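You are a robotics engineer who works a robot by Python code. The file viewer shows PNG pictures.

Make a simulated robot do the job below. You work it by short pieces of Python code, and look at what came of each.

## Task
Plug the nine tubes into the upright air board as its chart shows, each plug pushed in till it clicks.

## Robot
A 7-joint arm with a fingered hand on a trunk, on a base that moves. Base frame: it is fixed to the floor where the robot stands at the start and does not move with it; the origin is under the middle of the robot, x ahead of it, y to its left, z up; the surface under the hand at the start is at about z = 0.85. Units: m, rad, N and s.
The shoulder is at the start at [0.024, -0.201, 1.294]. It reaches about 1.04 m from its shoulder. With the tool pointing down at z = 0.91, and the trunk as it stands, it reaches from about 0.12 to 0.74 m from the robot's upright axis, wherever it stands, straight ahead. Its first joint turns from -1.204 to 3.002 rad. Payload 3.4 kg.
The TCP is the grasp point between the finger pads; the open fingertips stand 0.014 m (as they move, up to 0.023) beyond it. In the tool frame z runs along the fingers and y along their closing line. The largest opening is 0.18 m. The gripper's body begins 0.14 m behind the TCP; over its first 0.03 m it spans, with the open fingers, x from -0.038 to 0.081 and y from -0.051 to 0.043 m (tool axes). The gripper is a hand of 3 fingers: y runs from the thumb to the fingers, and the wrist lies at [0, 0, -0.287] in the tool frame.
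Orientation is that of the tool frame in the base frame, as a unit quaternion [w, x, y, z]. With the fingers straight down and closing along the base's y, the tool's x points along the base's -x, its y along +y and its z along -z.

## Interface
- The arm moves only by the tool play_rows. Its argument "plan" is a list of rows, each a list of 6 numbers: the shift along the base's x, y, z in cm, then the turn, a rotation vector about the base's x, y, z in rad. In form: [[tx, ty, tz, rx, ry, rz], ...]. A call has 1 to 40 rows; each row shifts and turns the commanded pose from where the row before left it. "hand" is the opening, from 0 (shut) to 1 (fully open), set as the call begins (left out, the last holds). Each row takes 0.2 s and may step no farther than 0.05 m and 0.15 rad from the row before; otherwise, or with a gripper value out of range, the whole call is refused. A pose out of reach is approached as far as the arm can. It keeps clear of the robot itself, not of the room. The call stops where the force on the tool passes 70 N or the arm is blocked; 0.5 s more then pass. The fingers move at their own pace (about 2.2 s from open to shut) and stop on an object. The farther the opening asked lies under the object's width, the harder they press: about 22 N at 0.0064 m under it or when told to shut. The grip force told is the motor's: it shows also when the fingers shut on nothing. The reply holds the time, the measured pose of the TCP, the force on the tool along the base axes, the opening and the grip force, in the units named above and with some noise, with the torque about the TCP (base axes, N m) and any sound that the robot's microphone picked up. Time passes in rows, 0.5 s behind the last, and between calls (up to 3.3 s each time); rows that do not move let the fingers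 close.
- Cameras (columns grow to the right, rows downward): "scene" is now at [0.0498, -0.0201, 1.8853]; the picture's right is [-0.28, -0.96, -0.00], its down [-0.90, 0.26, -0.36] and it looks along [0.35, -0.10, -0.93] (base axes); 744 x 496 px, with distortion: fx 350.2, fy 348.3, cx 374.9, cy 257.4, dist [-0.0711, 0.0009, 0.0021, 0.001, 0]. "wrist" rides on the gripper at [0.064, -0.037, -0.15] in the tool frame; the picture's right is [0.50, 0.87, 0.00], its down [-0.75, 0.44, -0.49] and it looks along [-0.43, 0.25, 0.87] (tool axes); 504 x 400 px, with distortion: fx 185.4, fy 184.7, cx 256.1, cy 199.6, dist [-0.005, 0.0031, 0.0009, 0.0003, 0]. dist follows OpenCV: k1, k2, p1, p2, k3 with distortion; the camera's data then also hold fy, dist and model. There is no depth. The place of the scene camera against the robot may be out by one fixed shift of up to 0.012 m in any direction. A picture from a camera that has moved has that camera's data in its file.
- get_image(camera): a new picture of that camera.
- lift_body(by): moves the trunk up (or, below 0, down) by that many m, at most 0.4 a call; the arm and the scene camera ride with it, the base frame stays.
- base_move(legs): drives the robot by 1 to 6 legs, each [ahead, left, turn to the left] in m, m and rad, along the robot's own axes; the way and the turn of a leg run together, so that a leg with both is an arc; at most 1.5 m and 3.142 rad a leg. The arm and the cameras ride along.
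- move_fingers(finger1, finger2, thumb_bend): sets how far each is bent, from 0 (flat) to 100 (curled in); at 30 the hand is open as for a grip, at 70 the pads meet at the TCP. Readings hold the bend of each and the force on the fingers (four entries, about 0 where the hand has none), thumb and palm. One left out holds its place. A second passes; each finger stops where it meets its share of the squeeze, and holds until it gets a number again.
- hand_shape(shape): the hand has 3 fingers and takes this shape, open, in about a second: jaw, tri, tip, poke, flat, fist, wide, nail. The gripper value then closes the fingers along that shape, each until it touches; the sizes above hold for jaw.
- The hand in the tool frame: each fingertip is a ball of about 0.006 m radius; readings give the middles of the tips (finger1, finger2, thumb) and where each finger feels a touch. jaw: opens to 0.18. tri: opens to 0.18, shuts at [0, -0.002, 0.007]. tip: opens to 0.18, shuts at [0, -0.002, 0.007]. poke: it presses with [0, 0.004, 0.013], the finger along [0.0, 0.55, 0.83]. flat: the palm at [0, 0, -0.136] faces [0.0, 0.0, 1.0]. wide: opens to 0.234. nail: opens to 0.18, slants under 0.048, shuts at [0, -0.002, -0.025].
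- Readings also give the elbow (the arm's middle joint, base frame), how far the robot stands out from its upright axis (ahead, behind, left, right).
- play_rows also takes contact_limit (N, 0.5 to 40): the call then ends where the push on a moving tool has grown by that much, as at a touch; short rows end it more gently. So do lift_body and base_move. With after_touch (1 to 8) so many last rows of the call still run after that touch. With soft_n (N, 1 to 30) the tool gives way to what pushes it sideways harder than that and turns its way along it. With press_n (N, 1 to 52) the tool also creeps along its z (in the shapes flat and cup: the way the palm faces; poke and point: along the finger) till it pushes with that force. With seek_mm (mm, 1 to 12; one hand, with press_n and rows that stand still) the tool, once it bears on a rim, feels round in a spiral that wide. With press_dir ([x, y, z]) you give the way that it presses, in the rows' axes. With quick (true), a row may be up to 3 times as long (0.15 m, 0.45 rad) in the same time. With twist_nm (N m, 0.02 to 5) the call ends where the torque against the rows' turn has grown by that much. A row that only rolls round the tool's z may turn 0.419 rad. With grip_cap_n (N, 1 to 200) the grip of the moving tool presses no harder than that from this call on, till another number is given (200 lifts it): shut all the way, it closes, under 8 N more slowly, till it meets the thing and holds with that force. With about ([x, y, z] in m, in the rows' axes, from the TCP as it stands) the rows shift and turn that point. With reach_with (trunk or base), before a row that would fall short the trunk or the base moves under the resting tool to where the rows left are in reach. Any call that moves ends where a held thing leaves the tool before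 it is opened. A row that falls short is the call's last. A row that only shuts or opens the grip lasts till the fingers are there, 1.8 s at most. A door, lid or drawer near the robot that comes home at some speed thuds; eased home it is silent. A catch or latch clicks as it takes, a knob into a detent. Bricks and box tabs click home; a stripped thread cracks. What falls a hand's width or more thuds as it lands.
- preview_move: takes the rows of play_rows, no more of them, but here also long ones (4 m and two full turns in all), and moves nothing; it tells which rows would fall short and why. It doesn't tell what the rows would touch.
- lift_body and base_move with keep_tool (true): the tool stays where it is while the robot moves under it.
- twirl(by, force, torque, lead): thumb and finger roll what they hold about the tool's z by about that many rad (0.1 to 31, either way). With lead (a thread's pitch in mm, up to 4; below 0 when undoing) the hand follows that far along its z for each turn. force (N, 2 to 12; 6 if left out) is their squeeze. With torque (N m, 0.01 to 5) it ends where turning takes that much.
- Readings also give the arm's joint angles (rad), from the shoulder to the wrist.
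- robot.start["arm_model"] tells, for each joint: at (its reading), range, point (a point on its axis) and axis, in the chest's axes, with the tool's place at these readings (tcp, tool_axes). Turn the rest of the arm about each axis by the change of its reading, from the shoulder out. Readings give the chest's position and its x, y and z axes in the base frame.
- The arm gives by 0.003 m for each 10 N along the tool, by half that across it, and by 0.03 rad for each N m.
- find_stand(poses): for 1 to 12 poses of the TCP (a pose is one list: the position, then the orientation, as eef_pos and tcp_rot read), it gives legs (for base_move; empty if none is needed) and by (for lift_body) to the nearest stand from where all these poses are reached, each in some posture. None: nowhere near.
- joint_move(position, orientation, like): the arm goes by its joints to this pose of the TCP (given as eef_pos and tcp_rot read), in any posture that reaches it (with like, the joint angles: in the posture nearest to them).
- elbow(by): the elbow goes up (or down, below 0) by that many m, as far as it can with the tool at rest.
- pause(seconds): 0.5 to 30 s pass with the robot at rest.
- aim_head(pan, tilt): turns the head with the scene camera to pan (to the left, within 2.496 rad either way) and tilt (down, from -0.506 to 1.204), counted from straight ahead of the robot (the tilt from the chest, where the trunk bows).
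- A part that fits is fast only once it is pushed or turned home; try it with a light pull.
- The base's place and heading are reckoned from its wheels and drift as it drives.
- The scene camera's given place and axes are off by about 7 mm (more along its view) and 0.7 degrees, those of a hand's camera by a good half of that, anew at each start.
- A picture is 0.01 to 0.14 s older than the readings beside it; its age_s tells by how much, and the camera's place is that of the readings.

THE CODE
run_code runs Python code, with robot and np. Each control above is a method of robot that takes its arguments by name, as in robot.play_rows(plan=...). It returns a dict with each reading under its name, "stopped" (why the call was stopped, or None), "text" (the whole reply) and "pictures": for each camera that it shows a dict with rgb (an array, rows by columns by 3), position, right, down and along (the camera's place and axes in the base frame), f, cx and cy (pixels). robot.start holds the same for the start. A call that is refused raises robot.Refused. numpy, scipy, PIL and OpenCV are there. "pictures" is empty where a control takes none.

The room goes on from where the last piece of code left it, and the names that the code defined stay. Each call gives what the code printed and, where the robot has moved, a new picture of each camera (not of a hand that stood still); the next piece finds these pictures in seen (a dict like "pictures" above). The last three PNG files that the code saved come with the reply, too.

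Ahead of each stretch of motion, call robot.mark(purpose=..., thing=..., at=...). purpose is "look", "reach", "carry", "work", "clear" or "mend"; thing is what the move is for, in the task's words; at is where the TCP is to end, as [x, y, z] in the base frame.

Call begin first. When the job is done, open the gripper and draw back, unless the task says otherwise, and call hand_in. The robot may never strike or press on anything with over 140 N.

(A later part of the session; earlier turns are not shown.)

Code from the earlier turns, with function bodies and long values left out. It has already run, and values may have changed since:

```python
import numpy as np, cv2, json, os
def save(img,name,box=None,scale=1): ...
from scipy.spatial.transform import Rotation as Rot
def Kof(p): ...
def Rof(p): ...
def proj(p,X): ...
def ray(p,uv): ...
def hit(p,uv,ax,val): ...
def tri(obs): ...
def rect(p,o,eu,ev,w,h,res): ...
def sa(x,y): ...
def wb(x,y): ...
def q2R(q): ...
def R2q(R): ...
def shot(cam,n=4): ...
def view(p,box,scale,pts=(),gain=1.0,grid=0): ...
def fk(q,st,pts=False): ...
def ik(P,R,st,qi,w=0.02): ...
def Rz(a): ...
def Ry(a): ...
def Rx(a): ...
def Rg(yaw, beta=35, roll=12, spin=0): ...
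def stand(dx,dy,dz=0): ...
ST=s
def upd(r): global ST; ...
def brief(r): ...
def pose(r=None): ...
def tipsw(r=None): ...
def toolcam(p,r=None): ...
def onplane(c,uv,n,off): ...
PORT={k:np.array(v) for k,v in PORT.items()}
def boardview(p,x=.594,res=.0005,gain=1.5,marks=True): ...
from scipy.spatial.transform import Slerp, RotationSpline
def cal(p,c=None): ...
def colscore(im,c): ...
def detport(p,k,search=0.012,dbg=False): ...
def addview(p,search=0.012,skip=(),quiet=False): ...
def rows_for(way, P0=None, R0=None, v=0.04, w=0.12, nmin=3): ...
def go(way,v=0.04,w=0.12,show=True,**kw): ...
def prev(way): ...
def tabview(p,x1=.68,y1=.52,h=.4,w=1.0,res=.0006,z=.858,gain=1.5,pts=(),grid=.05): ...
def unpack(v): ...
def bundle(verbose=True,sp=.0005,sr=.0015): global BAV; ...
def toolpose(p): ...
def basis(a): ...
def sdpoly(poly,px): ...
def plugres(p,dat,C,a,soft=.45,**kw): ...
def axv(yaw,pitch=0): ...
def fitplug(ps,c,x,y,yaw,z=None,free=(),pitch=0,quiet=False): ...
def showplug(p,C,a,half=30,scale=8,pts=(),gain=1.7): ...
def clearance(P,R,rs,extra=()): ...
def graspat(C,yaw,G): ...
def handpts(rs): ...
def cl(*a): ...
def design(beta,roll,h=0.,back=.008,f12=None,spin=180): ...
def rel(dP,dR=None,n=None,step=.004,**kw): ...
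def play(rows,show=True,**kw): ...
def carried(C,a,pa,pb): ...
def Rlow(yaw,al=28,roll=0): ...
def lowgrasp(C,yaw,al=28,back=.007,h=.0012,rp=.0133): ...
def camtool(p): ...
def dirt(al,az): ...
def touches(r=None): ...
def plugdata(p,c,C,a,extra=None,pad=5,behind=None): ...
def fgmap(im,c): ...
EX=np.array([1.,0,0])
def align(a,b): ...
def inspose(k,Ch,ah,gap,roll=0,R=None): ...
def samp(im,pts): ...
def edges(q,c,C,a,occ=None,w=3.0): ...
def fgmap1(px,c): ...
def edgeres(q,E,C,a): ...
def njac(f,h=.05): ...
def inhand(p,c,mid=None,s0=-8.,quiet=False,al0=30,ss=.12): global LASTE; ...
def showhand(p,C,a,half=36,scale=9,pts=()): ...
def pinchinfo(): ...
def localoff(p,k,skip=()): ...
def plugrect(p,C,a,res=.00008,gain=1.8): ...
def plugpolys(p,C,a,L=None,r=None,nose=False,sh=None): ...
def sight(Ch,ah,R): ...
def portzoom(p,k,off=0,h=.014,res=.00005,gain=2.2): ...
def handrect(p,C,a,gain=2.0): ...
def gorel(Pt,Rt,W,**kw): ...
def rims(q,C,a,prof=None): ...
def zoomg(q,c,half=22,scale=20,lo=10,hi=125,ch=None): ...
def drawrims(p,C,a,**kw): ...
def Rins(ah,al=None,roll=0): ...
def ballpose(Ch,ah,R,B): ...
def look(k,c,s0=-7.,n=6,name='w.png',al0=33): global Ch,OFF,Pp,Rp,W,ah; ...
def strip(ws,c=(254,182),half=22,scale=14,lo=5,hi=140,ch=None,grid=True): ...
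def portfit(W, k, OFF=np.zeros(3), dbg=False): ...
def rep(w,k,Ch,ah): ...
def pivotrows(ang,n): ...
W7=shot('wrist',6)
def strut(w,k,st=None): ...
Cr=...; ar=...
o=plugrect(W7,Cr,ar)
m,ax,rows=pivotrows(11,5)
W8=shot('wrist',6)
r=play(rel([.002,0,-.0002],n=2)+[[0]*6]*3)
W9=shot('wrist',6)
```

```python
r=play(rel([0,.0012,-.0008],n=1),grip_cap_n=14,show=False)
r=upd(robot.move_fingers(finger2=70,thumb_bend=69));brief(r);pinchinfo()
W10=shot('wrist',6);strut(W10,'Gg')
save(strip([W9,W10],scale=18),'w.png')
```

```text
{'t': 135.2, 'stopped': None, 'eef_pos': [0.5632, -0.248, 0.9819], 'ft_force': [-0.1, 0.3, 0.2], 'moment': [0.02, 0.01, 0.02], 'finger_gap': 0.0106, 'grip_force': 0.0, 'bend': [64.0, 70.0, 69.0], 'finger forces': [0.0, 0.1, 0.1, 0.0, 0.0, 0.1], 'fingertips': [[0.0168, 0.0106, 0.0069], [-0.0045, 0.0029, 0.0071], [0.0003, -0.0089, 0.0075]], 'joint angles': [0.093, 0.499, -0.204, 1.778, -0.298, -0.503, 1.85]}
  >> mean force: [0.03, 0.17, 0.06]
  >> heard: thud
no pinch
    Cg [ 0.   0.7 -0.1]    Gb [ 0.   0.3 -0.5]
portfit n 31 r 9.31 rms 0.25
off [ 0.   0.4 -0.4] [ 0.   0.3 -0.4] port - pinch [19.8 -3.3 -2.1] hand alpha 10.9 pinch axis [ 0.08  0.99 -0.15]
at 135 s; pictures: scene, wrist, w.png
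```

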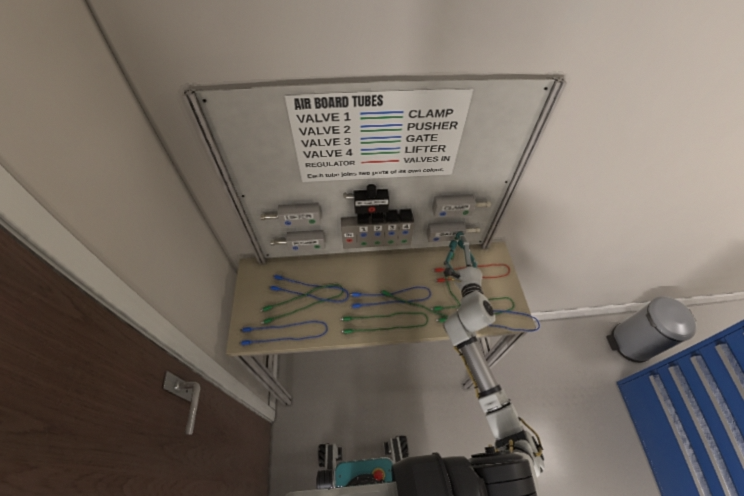

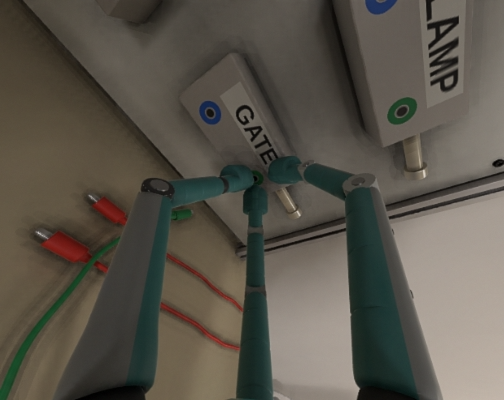

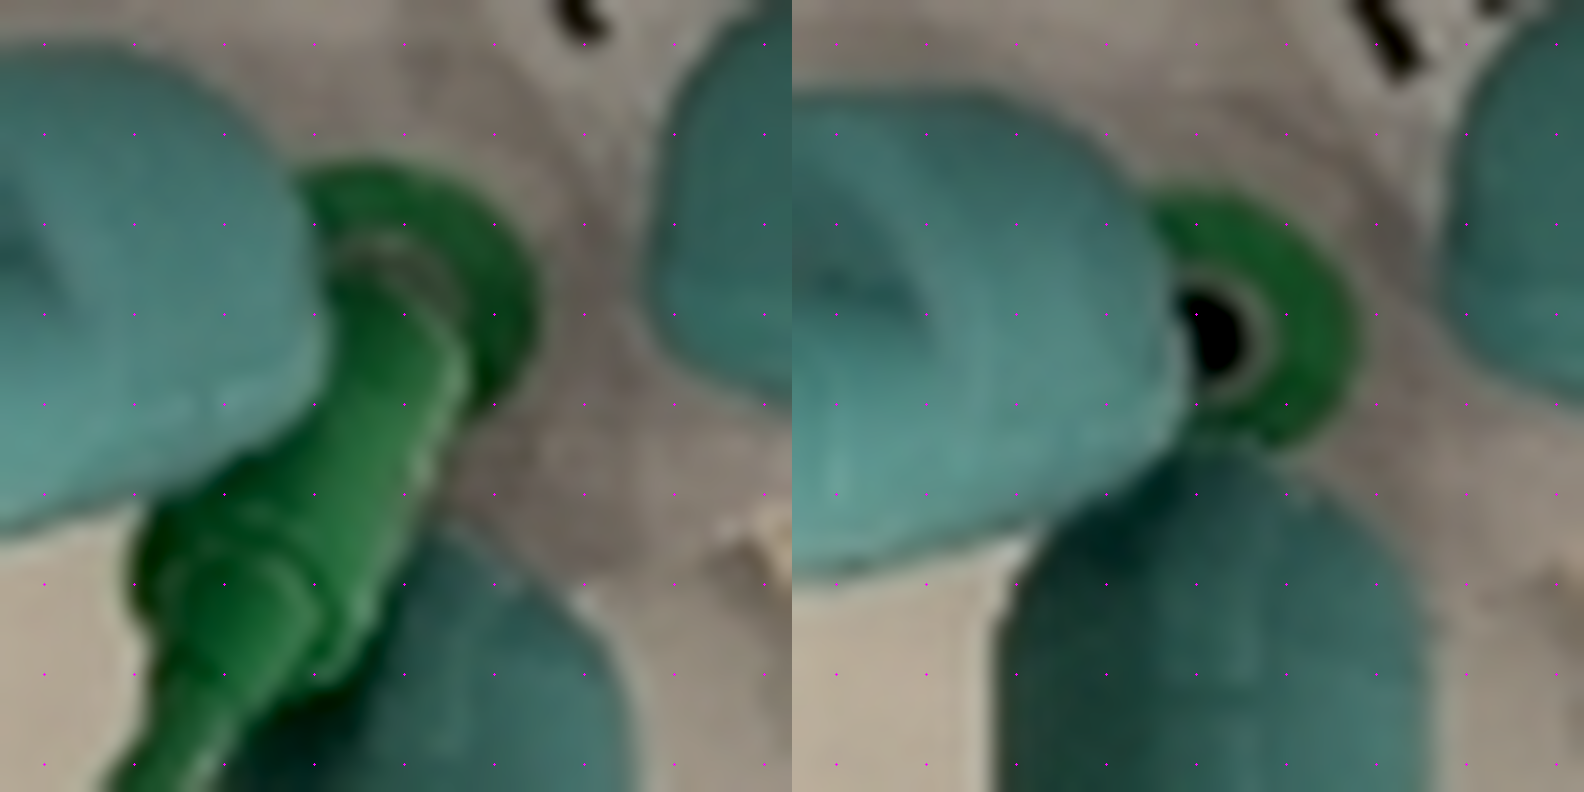

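```python
W=shot('wrist',6);S=shot('scene',6)
save(np.vstack([tabview(cal(W),x1=.64,y1=-.1,h=.2,w=.3,res=.0004,grid=.02),tabview(cal(S),x1=.64,y1=-.1,h=.2,w=.3,res=.0004,grid=.02)]),'t.png')
save(tabview(cal(S),x1=.66,y1=.54,h=.4,w=1.05,res=.0006),'s.png')
```

```text
at 135 s; pictures: t.png, s.png
```

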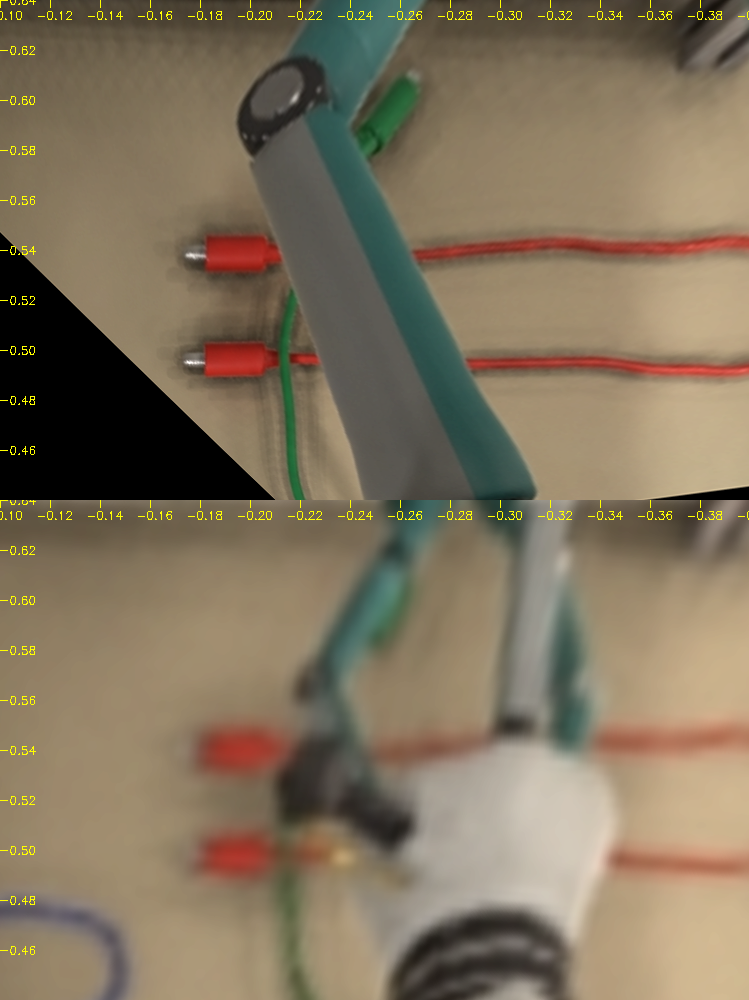

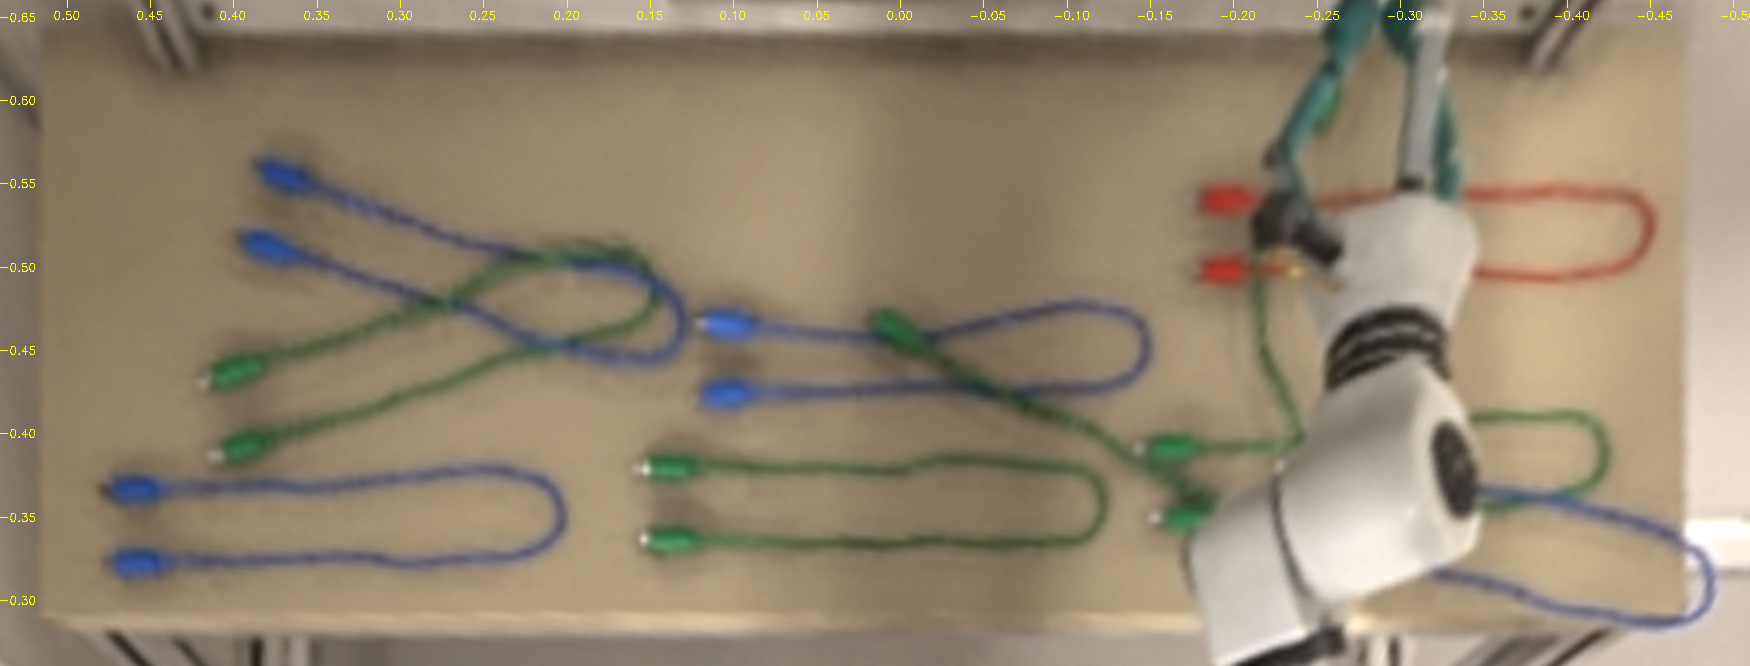

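```python
C,a=fitplug([W],'g',.596,-.256,-35)
yaw=-35
def neckgrasp(C,yaw,al=33,back=.017,h=0.0005): return lowgrasp(C,yaw,al,back,h,rp=.0103)
Pg,Rg=neckgrasp(C,yaw)
P0,R0=pose()
P1=Pg+np.array([-.004,.003,.009])
Pm=np.array([.548,-.238,.925]);Rm=Slerp([0,1],Rot.from_matrix([R0,Rg]))(.6).as_matrix()
def checkway(way,rr=[.019]*3,**kw):
    rows=np.array(rows_for(way,**kw));P,R=pose();out=[]
    for r_ in rows:
        P=P+r_[:3]/100;R=Rot.from_rotvec(r_[3:]).as_matrix()@R;out.append(cl(P,R,rr))
    print(len(rows),out);print(robot.preview_move(plan=rows.tolist()[:40])['text'])
checkway([(Pm,Rm),(P1,Rg)],v=.025,w=.1);print(cl(Pg,Rg,[.019]*3))
```

```text
plug {'x': 592.7, 'y': -253.8, 'yaw': -37.7} rms 0.19 345
9 ['G 11.9 #0', 'G 16.9 #0', 'G 20.6 #0', 'G 22.2 #0', 'G 28.4 #1', 'G 32.0 #5', 'G 29.0 #9', 'G 24.2 #10', 'G 21.6 #11']
every row is in reach
fingertips at the last pose, as now bent (base frame): [[0.585, -0.249, 0.887], [0.572, -0.246, 0.868], [0.579, -0.235, 0.867]]
G 21.0 #12
at 135 s; pictures: scene, wrist
```

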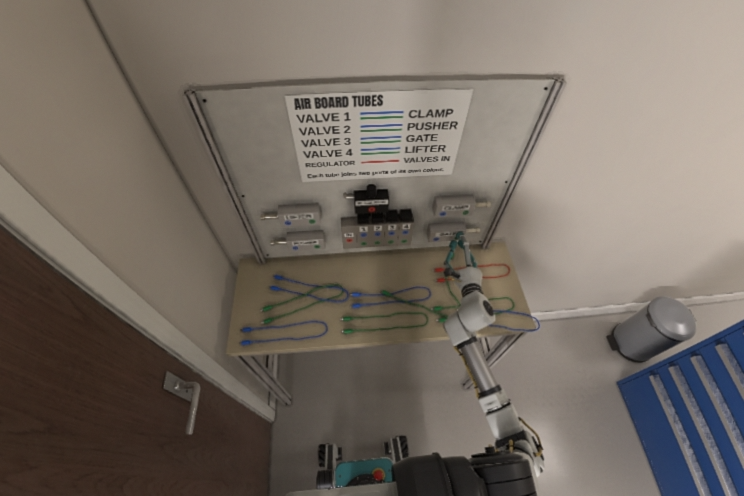

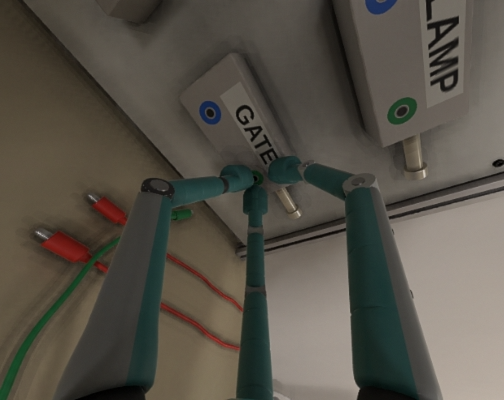

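```python
robot.mark(purpose='mend',thing='green tube plug that slipped',at=Pg.round(3).tolist())
go([(Pm,Rm),(P1,Rg)],v=.025,w=.1,hand=.135,grip_cap_n=4.5)
W=shot('wrist',6)
C,a=fitplug([W],'g',C[0],C[1],yaw)
save(np.hstack([drawrims(W,C,a,half=26,scale=12),tabview(cal(W),x1=C[0]+.03,y1=C[1]+.045,h=.078,w=.078,res=.000125,grid=.01)[:624]]),'w.png')
```

```text
{'t': 137.6, 'stopped': None, 'eef_pos': [0.5715, -0.2401, 0.8733], 'ft_force': [-0.1, 0.1, 0.1], 'moment': [0.01, 0.03, 0.02], 'finger_gap': 0.0238, 'grip_force': 0.0, 'bend': [65.0, 65.0, 65.0], 'finger forces': [0.1, 0.0, 0.0, 0.0, 0.0, 0.1], 'fingertips': [[0.0162, 0.009, 0.007], [-0.0162, 0.0091, 0.0064], [0.0008, -0.0181, 0.007]], 'joint angles': [0.342, 0.126, -0.229, 1.484, -0.571, -1.112, 1.981]}
  >> joints allow a turn about the tool's z of: [1.571, -6.283]
  err mm [-0.7 -0.8 -1.3] deg [-0.12  0.19  0.06]
plug {'x': 594.3, 'y': -254.6, 'yaw': -36.3} rms 0.176 504
at 138 s; pictures: scene, wrist, w.png
```

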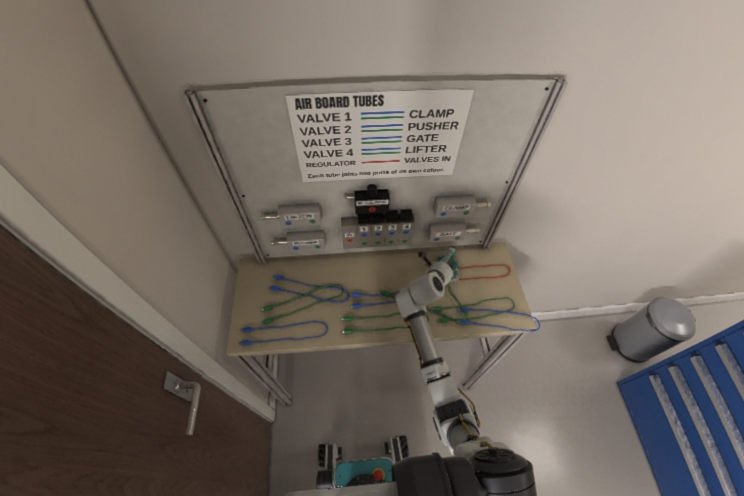

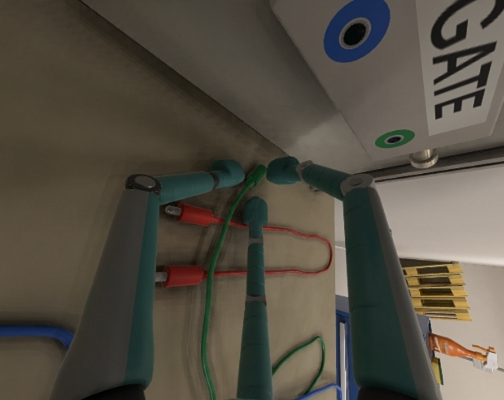

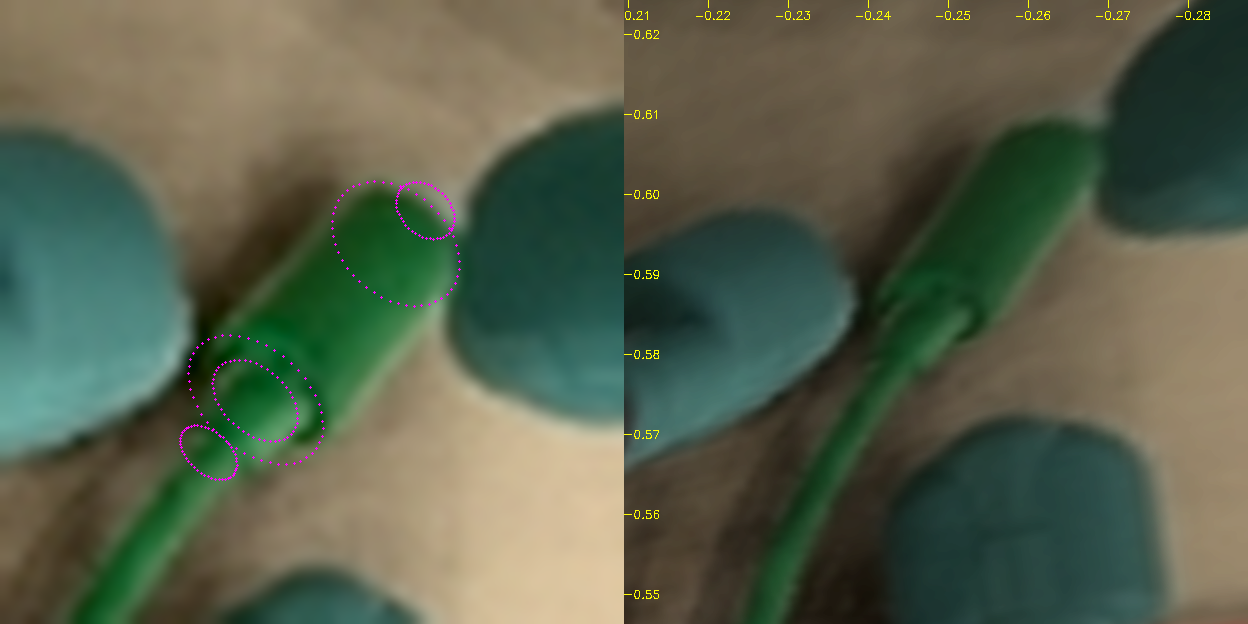

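```python
yaw=-35.5
Pg,Rg=neckgrasp(C,yaw,33,.0195,.0005)
gorel(Pg,Rg,W,v=.004,hand=.085,contact_limit=4)
W1=shot('wrist',6)
C1,a1=fitplug([W1],'g',C[0],C[1],yaw)
Pp,Rp=toolpose(W1);f=np.array(ST['fingertips'])
def relplug(X,C,a): 
    l=np.cross([0,0,1],a);l/=np.linalg.norm(l);return ((X-C)@np.array([a,l,np.cross(a,l)]).T*1e3).round(1)
print(relplug(Pp+f@Rp.T,C1,a1))
save(drawrims(W1,C1,a1,half=26,scale=14),'w.png')
```

```text
{'t': 139.0, 'stopped': None, 'eef_pos': [0.5748, -0.2396, 0.8668], 'ft_force': [-1.0, 0.4, 1.8], 'moment': [0.04, 0.0, 0.0], 'finger_gap': 0.0144, 'grip_force': 0.1, 'bend': [67.0, 67.0, 67.0], 'finger forces': [0.0, 0.0, 0.0, 0.0, 0.9, 0.0], 'fingertips': [[0.0123, 0.0072, 0.0081], [-0.0113, 0.0076, 0.0068], [0.0004, -0.0131, 0.0071]], 'joint angles': [0.351, 0.127, -0.239, 1.445, -0.59, -1.098, 2.026]}
  >> touch: [-, -, [-0.0042, -0.015, 0.0138]]
  >> joints allow a turn about the tool's z of: [1.396, -6.283]
plug {'x': 596.7, 'y': -254.5, 'yaw': -37.9} rms 0.165 332
[[-11.8  -0.4  17.8]
 [-23.4 -12.9   1.5]
 [-24.1  10.9   1.2]]
at 139 s; pictures: scene, wrist, w.png
```

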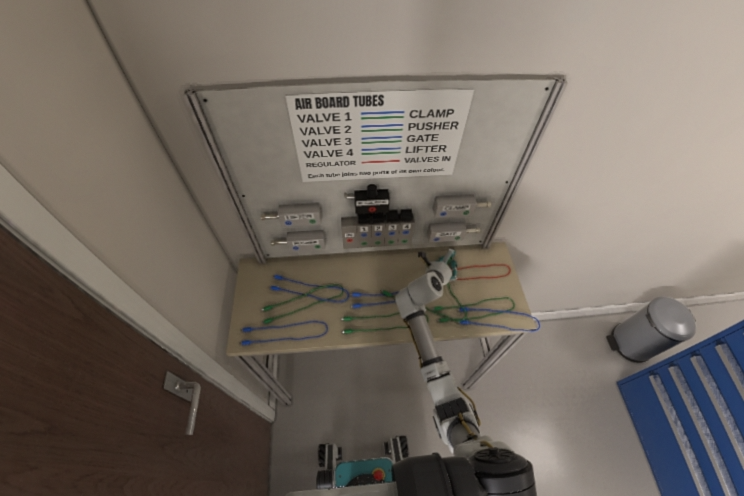

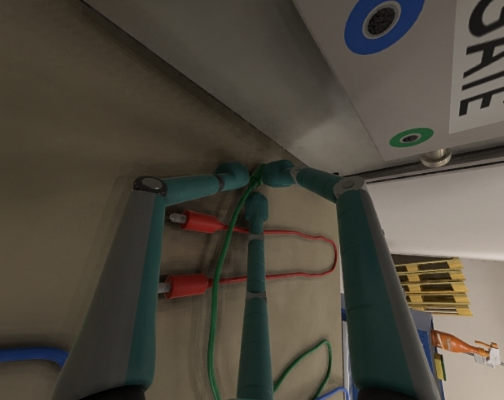

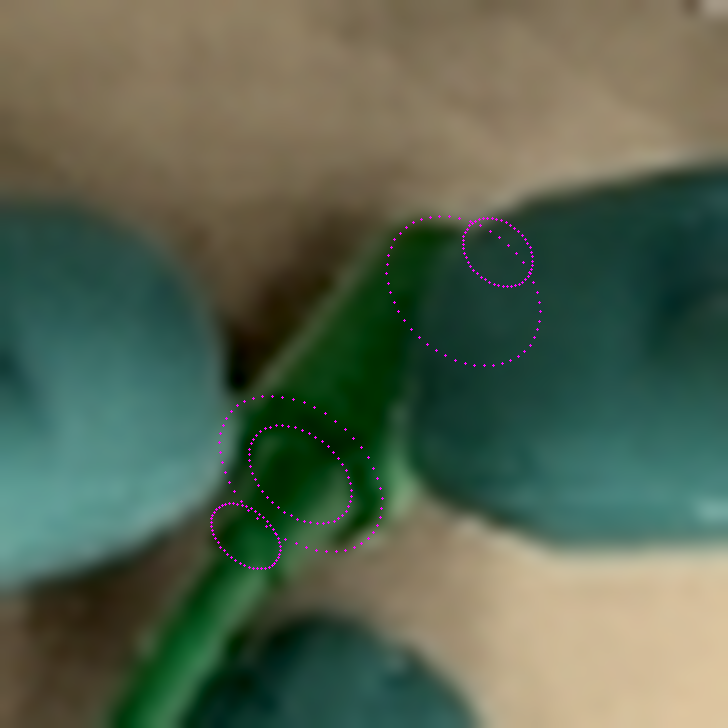

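```python
a=axv(yaw);l=np.cross([0,0,1],a)
robot.mark(purpose='reach',thing='green tube plug',at=(pose()[0]+.007*a).round(3).tolist())
play(rel(.0065*a+.0008*l+[0,0,-.0006],n=4),hand=.06);print(touches())
W2=shot('wrist',4)
play(rel(.001*a+[0,0,-.0004],n=1)+[[0]*6]*3,hand=0.);pinchinfo()
W3=shot('wrist',4)
save(strip([W1,W2,W3]),'w.png')
```

```text
{'t': 140.3, 'stopped': None, 'eef_pos': [0.581, -0.2446, 0.866], 'ft_force': [-1.2, 0.7, 0.3], 'moment': [0.0, 0.03, -0.03], 'finger_gap': 0.0113, 'grip_force': 0.0, 'bend': [68.0, 68.0, 67.0], 'finger forces': [0.0, 0.4, 0.0, 0.0, 0.7, 0.0], 'fingertips': [[0.0098, 0.0061, 0.0074], [-0.0103, 0.0059, 0.0067], [0.0, -0.0123, 0.0068]], 'joint angles': [0.365, 0.129, -0.234, 1.422, -0.585, -1.087, 2.026]}
  >> touch: [-, [-0.0211, 0.0085, 0.0087], [-0.0044, -0.0126, 0.0139]]
  >> joints allow a turn about the tool's z of: [1.396, -6.283]
[None, array([-0.0211,  0.0085,  0.0087]), array([-0.0044, -0.0126,  0.0139])]
{'t': 141.6, 'stopped': None, 'eef_pos': [0.5809, -0.2451, 0.8658], 'ft_force': [-0.3, 1.0, 0.4], 'moment': [-0.03, -0.05, 0.01], 'finger_gap': 0.0033, 'grip_force': 3.4, 'bend': [70.0, 69.0, 69.0], 'finger forces': [2.8, 2.8, 0.0, 0.1, 3.4, 0.1], 'fingertips': [[0.0049, 0.0019, 0.0062], [-0.0062, 0.0049, 0.0078], [0.0, -0.0084, 0.0071]], 'joint angles': [0.367, 0.131, -0.234, 1.419, -0.585, -1.084, 2.028]}
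  >> mean force: [-0.32, 0.12, 0.81]
  >> touch: [[0.004, 0.002, 0.0116], [-0.0046, 0.0011, 0.0079], [-0.0019, -0.0047, 0.0088]]
  >> joints allow a turn about the tool's z of: [1.396, -6.283]
  pinch: centres 14.7 touches 6.5 offset e -0.2 z 0.9 F [2.8, 2.8, 0.0, 0.1, 3.4, 0.1]
at 142 s; pictures: scene, wrist, w.png
```

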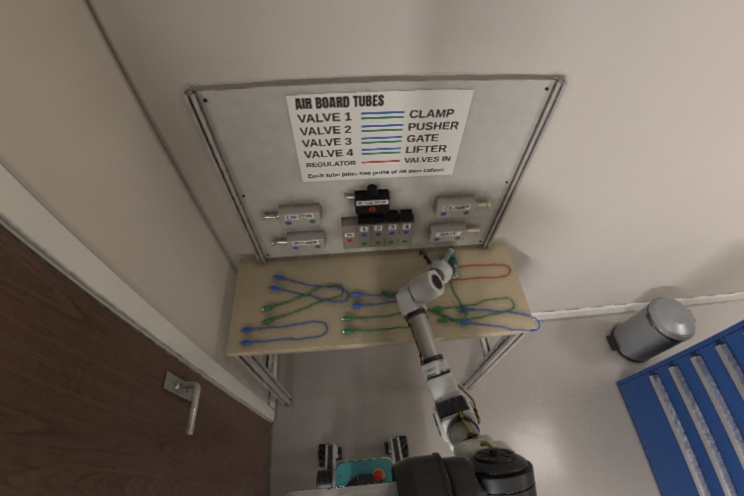

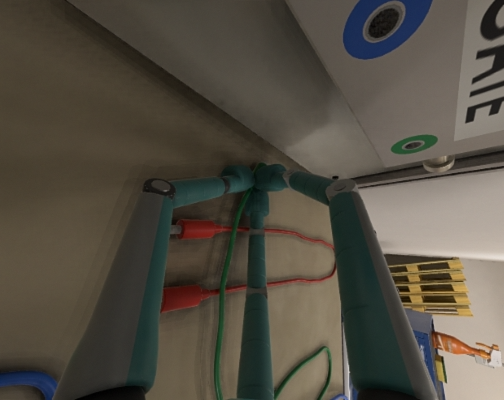

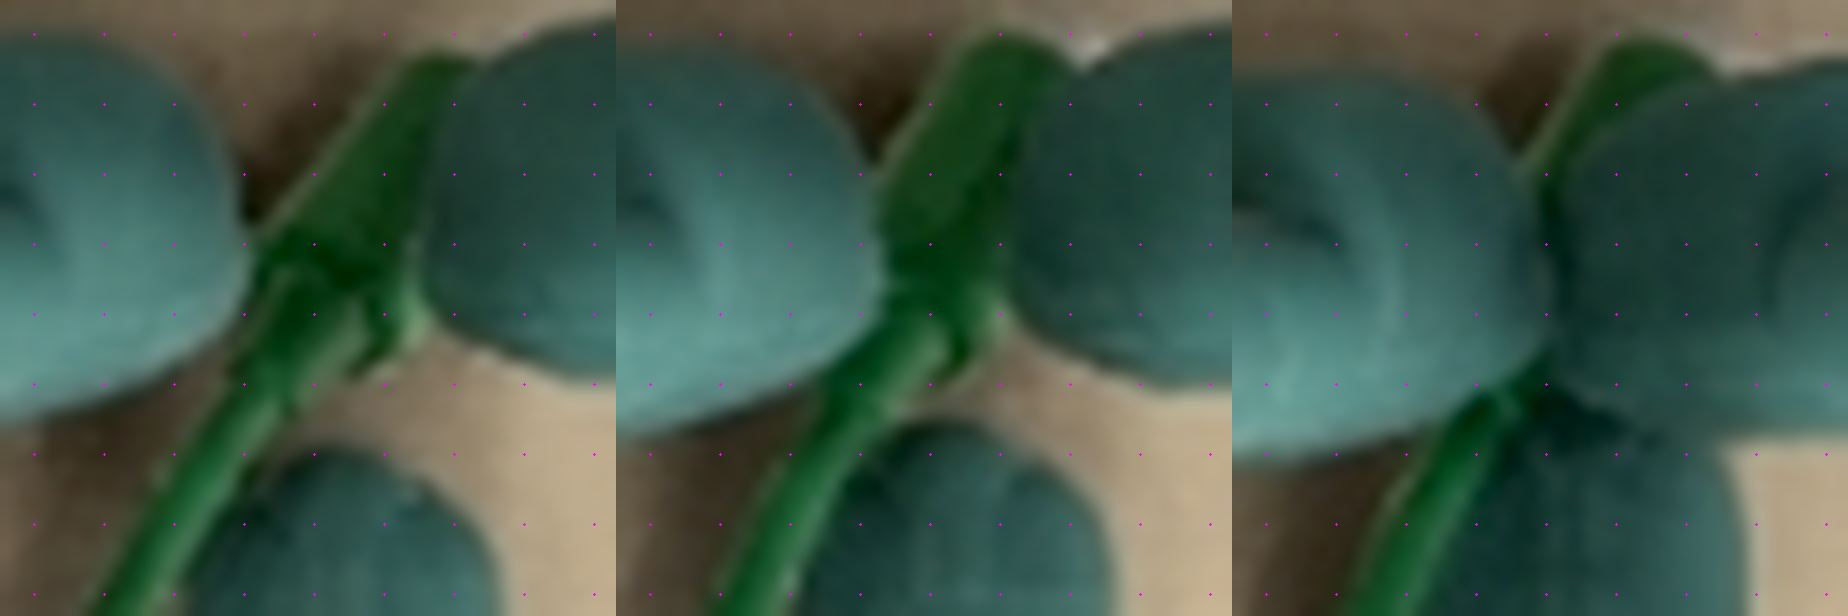

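```python
r=upd(robot.move_fingers(finger1=63));brief(r);pinchinfo()
W4=shot('wrist',6)
C1,a1=fitplug([W4],'g',C[0]+.002,C[1],yaw)
Pp,Rp=toolpose(W4);f=np.array(ST['fingertips']);print(relplug(Pp+f@Rp.T,C1,a1))
robot.mark(purpose='carry',thing='green tube plug to GATE',at=[.55,-.25,.985])
r=play(rel([-.012,.004,.012],n=5));pinchinfo()
W5=shot('wrist',6)
Ch,ah=inhand(W5,'g',s0=-17.,ss=.25,al0=33);P5,R5=toolpose(W5)
save(np.hstack([drawrims(W4,C1,a1,half=26,scale=14),drawrims(W5,P5+R5@Ch,R5@ah,half=26,scale=14)]),'w.png')
```

```text
{'t': 142.5, 'stopped': None, 'eef_pos': [0.5808, -0.2455, 0.8643], 'ft_force': [-1.0, 0.6, 1.0], 'moment': [-0.01, 0.04, -0.02], 'finger_gap': 0.0002, 'grip_force': 3.4, 'bend': [69.0, 69.0, 69.0], 'finger forces': [0.1, 2.8, 0.0, 0.1, 3.6, 0.1], 'fingertips': [[0.0075, 0.0043, 0.0054], [-0.0059, 0.0062, 0.0069], [0.0, -0.0084, 0.0071]], 'joint angles': [0.367, 0.131, -0.234, 1.417, -0.585, -1.084, 2.028]}
  >> mean force: [-0.2, 0.16, 0.76]
  >> touch: [-, [-0.0049, 0.0017, 0.0087], [-0.0018, -0.0038, 0.0093]]
  pinch: centres 15.7 touches 6.3 offset e -0.3 z 2.0 F [0.1, 2.8, 0.0, 0.1, 3.6, 0.1]
plug {'x': 602.1, 'y': -255.9, 'yaw': -33.1} rms 0.198 144
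[[-14.2  -1.2  12.8]
 [-19.1  -9.3   3. ]
 [-19.4   6.4   1.1]]
{'t': 143.9, 'stopped': None, 'eef_pos': [0.5706, -0.2417, 0.8773], 'ft_force': [-0.9, 0.6, 0.2], 'moment': [-0.02, 0.01, 0.04], 'finger_gap': 0.0002, 'grip_force': 3.0, 'bend': [69.0, 69.0, 69.0], 'finger forces': [0.1, 2.6, 0.0, 0.0, 2.9, 0.1], 'fingertips': [[0.0075, 0.0043, 0.0054], [-0.006, 0.0058, 0.0069], [0.0, -0.0084, 0.0071]], 'joint angles': [0.344, 0.126, -0.229, 1.487, -0.579, -1.124, 1.997]}
  >> touch: [-, [-0.005, 0.0018, 0.0092], [-0.0027, -0.0043, 0.0088]]
  >> joints allow a turn about the tool's z of: [1.571, -6.283]
  pinch: centres 15.4 touches 6.5 offset e -0.7 z 2.0 F [0.1, 2.6, 0.0, 0.0, 2.9, 0.1]
inhand C [ 5.1  1.4 23.2] al 32.8 az 7.0 pinch at -17.0 off [-0.   0.2 -0. ] tip [16.5  4.9 41.1] rms 0.04 n 15
at 144 s; pictures: scene, wrist, w.png
```

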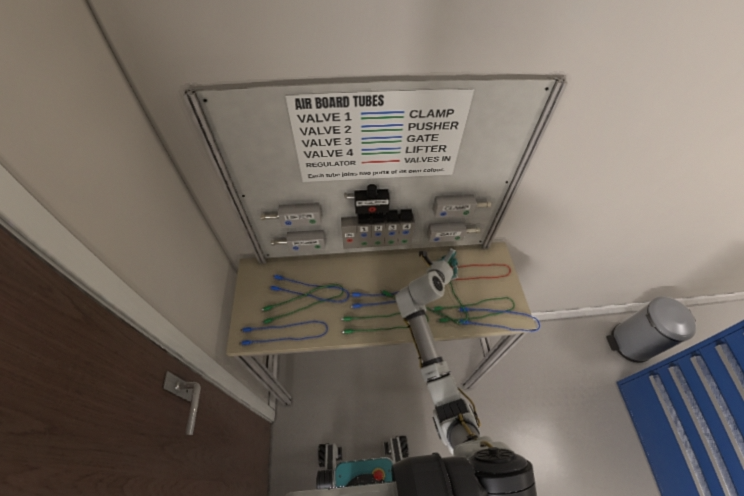

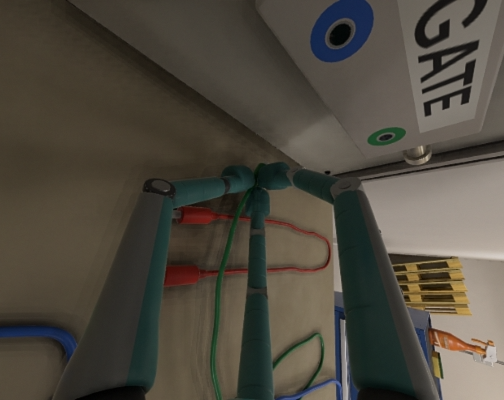

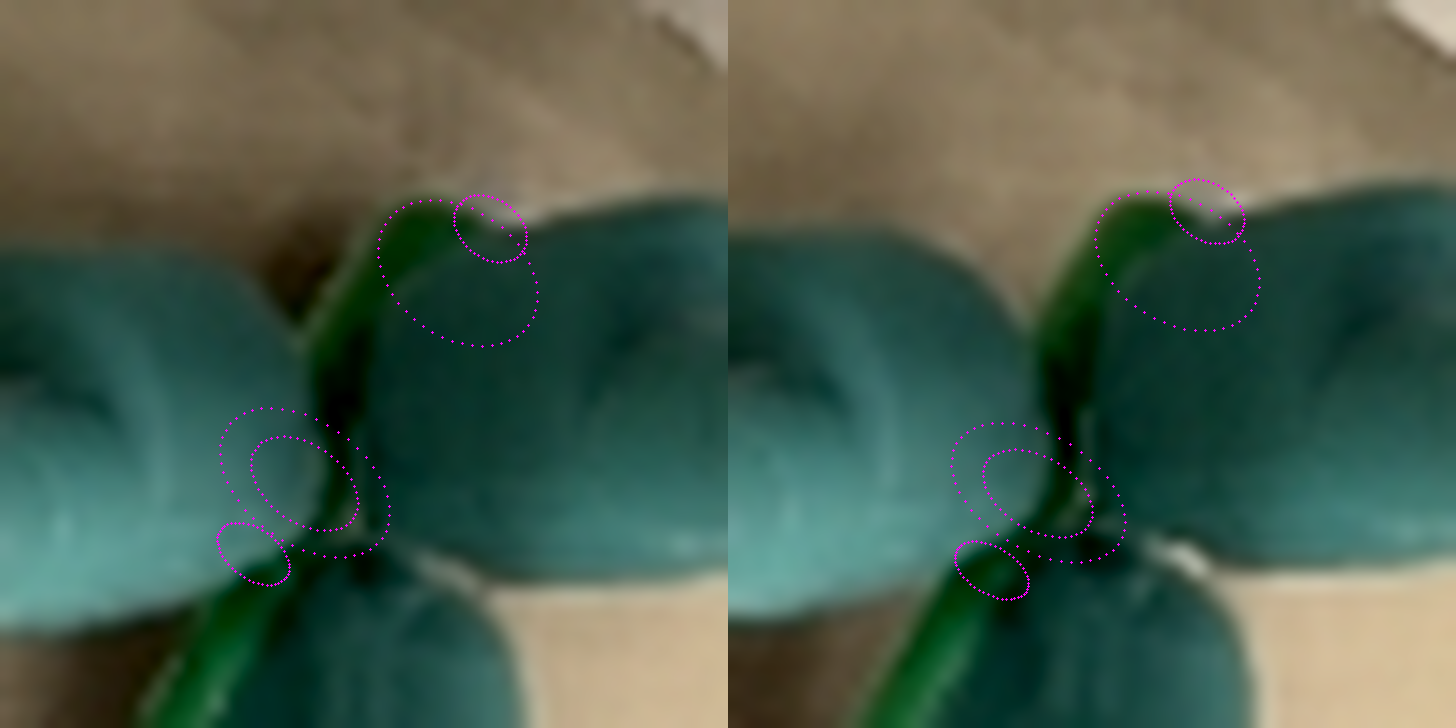

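```python
r=upd(robot.move_fingers(finger1=62));brief(r);pinchinfo()
W5=shot('wrist',6)
Ch,ah=inhand(W5,'g',s0=-17.,ss=.25,al0=33);P5,R5=toolpose(W5)
save(np.hstack([drawrims(W5,P5+R5@Ch,R5@ah,half=26,scale=14),zoomg(W5,proj(cal(W5),P5+R5@Ch),26,14)[0]]),'w.png')
```

```text
{'t': 144.8, 'stopped': None, 'eef_pos': [0.5706, -0.2416, 0.8774], 'ft_force': [0.2, 0.5, -0.3], 'moment': [0.03, 0.0, 0.0], 'finger_gap': 0.0062, 'grip_force': 2.8, 'bend': [66.0, 69.0, 69.0], 'finger forces': [0.0, 2.6, 0.0, 0.0, 2.9, 0.0], 'fingertips': [[0.014, 0.0072, 0.0066], [-0.006, 0.0058, 0.0069], [0.0, -0.0084, 0.0071]], 'joint angles': [0.344, 0.126, -0.229, 1.487, -0.581, -1.124, 1.997]}
  >> mean force: [-0.31, 0.09, -0.02]
  >> touch: [-, [-0.0057, 0.0012, 0.0084], [-0.0033, -0.0036, 0.0093]]
  pinch: centres 15.4 touches 5.4 offset e -1.2 z 1.9 F [0.0, 2.6, 0.0, 0.0, 2.9, 0.0]
inhand C [ 4.8  0.7 23.9] al 34.3 az 3.1 pinch at -17.7 off [-0.2  2.2 -0.5] tip [15.9  5.7 41.6] rms 0.42 n 27
at 145 s; pictures: scene, wrist, w.png
```

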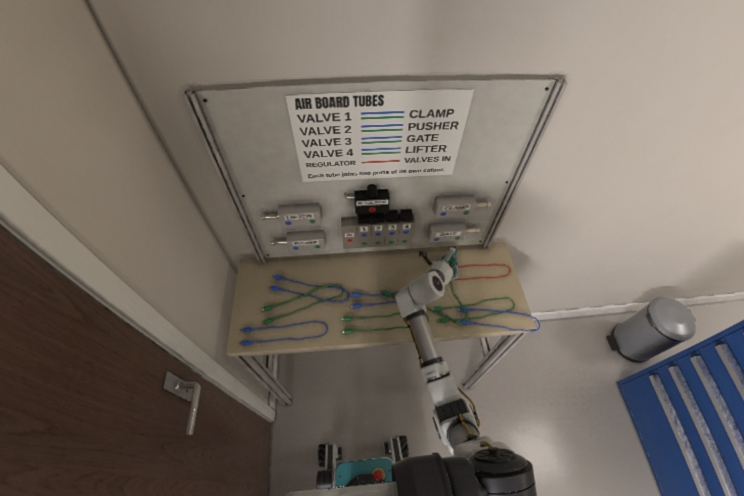

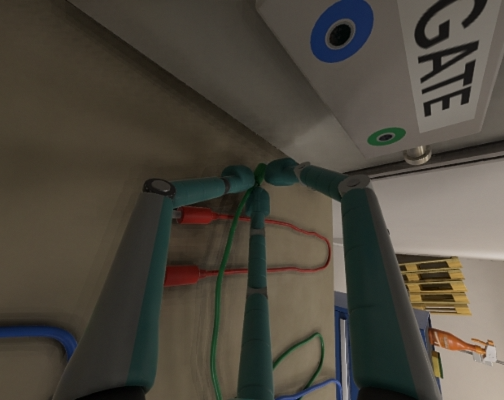

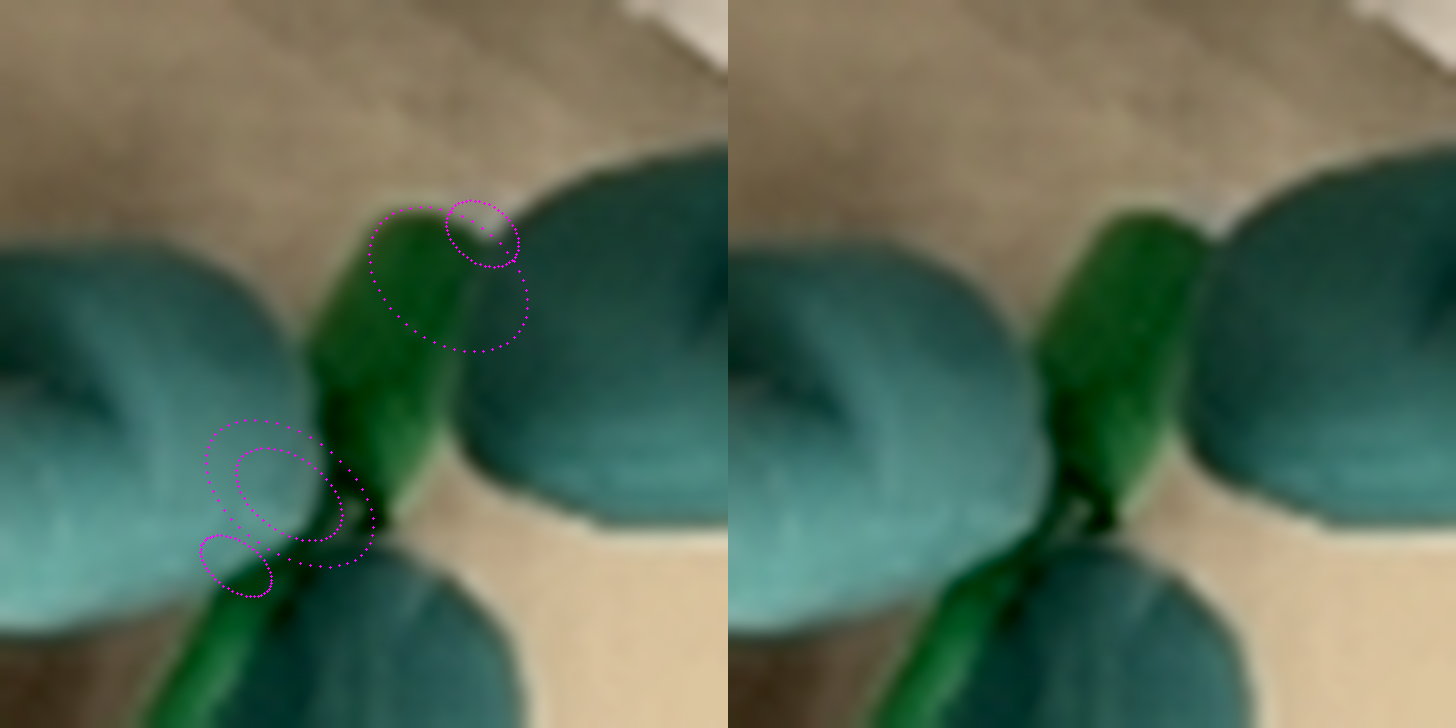

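```python
Ri=Rins(ah);sv=sight(Ch,ah,Ri)
# stay 5 mm lower than the sight line, so that the plug is seen against the grey face
Bt=PORT['Gg']-.001*EX-.016*sv+[-.004,0,-.006]
Pi=ballpose(Ch,ah,Ri,Bt);P,R=pose()
Pm=np.array([Pi[0]-.002,(P[1]+Pi[1])/2,.925])
print(Pi,cl(Pi,Ri,[.025,.009,.009]))
robot.mark(purpose='carry',thing='green tube plug to GATE green port',at=Pi.round(3).tolist())
go([(Pm,Slerp([0,1],Rot.from_matrix([R,Ri]))(.6).as_matrix()),(Pi,Ri)],v=.018,w=.08);pinchinfo()
look('Gg','g',s0=-17)
save(strip([W5,W],c=(258,178)),'s.png')
```

```text
[ 0.5325 -0.2445  0.9884] G 30.1 #0
{'t': 147.4, 'stopped': None, 'eef_pos': [0.5321, -0.2445, 0.9885], 'ft_force': [-0.5, 0.0, 0.0], 'moment': [0.02, -0.01, 0.02], 'finger_gap': 0.0066, 'grip_force': 2.9, 'bend': [66.0, 70.0, 69.0], 'finger forces': [0.0, 2.6, 0.0, 0.0, 2.7, 0.0], 'fingertips': [[0.014, 0.0072, 0.0066], [-0.006, 0.0058, 0.0069], [0.0, -0.0084, 0.0071]], 'joint angles': [0.237, 0.538, -0.154, 2.009, 0.248, -1.183, 1.457]}
  >> touch: [-, [-0.005, 0.0019, 0.0085], [-0.0026, -0.0039, 0.0091]]
  >> joints allow a turn about the tool's z of: [2.618, -5.585]
  err mm [-0.4  0.   0.1] deg [-0.35  0.13  0.37]
  pinch: centres 15.4 touches 6.3 offset e -0.5 z 1.8 F [0.0, 2.6, 0.0, 0.0, 2.7, 0.0]
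inhand C [ 5.5  2.6 27. ] al 28.9 az -1.7 pinch at -20.7 off [-1.   1.9 -0.1] tip [14.2  8.4 45.9] rms 0.26 n 27
    Cg [0.  0.3 0.4]    Gb [ 0.  -0.   0.3]
local off [0.  0.1 0.3] own None
ball-port [-12.9   3.7   1.2] plug yaw -4.4 pitch -5.6
at 147 s; pictures: scene, wrist, w.png, s.png
```

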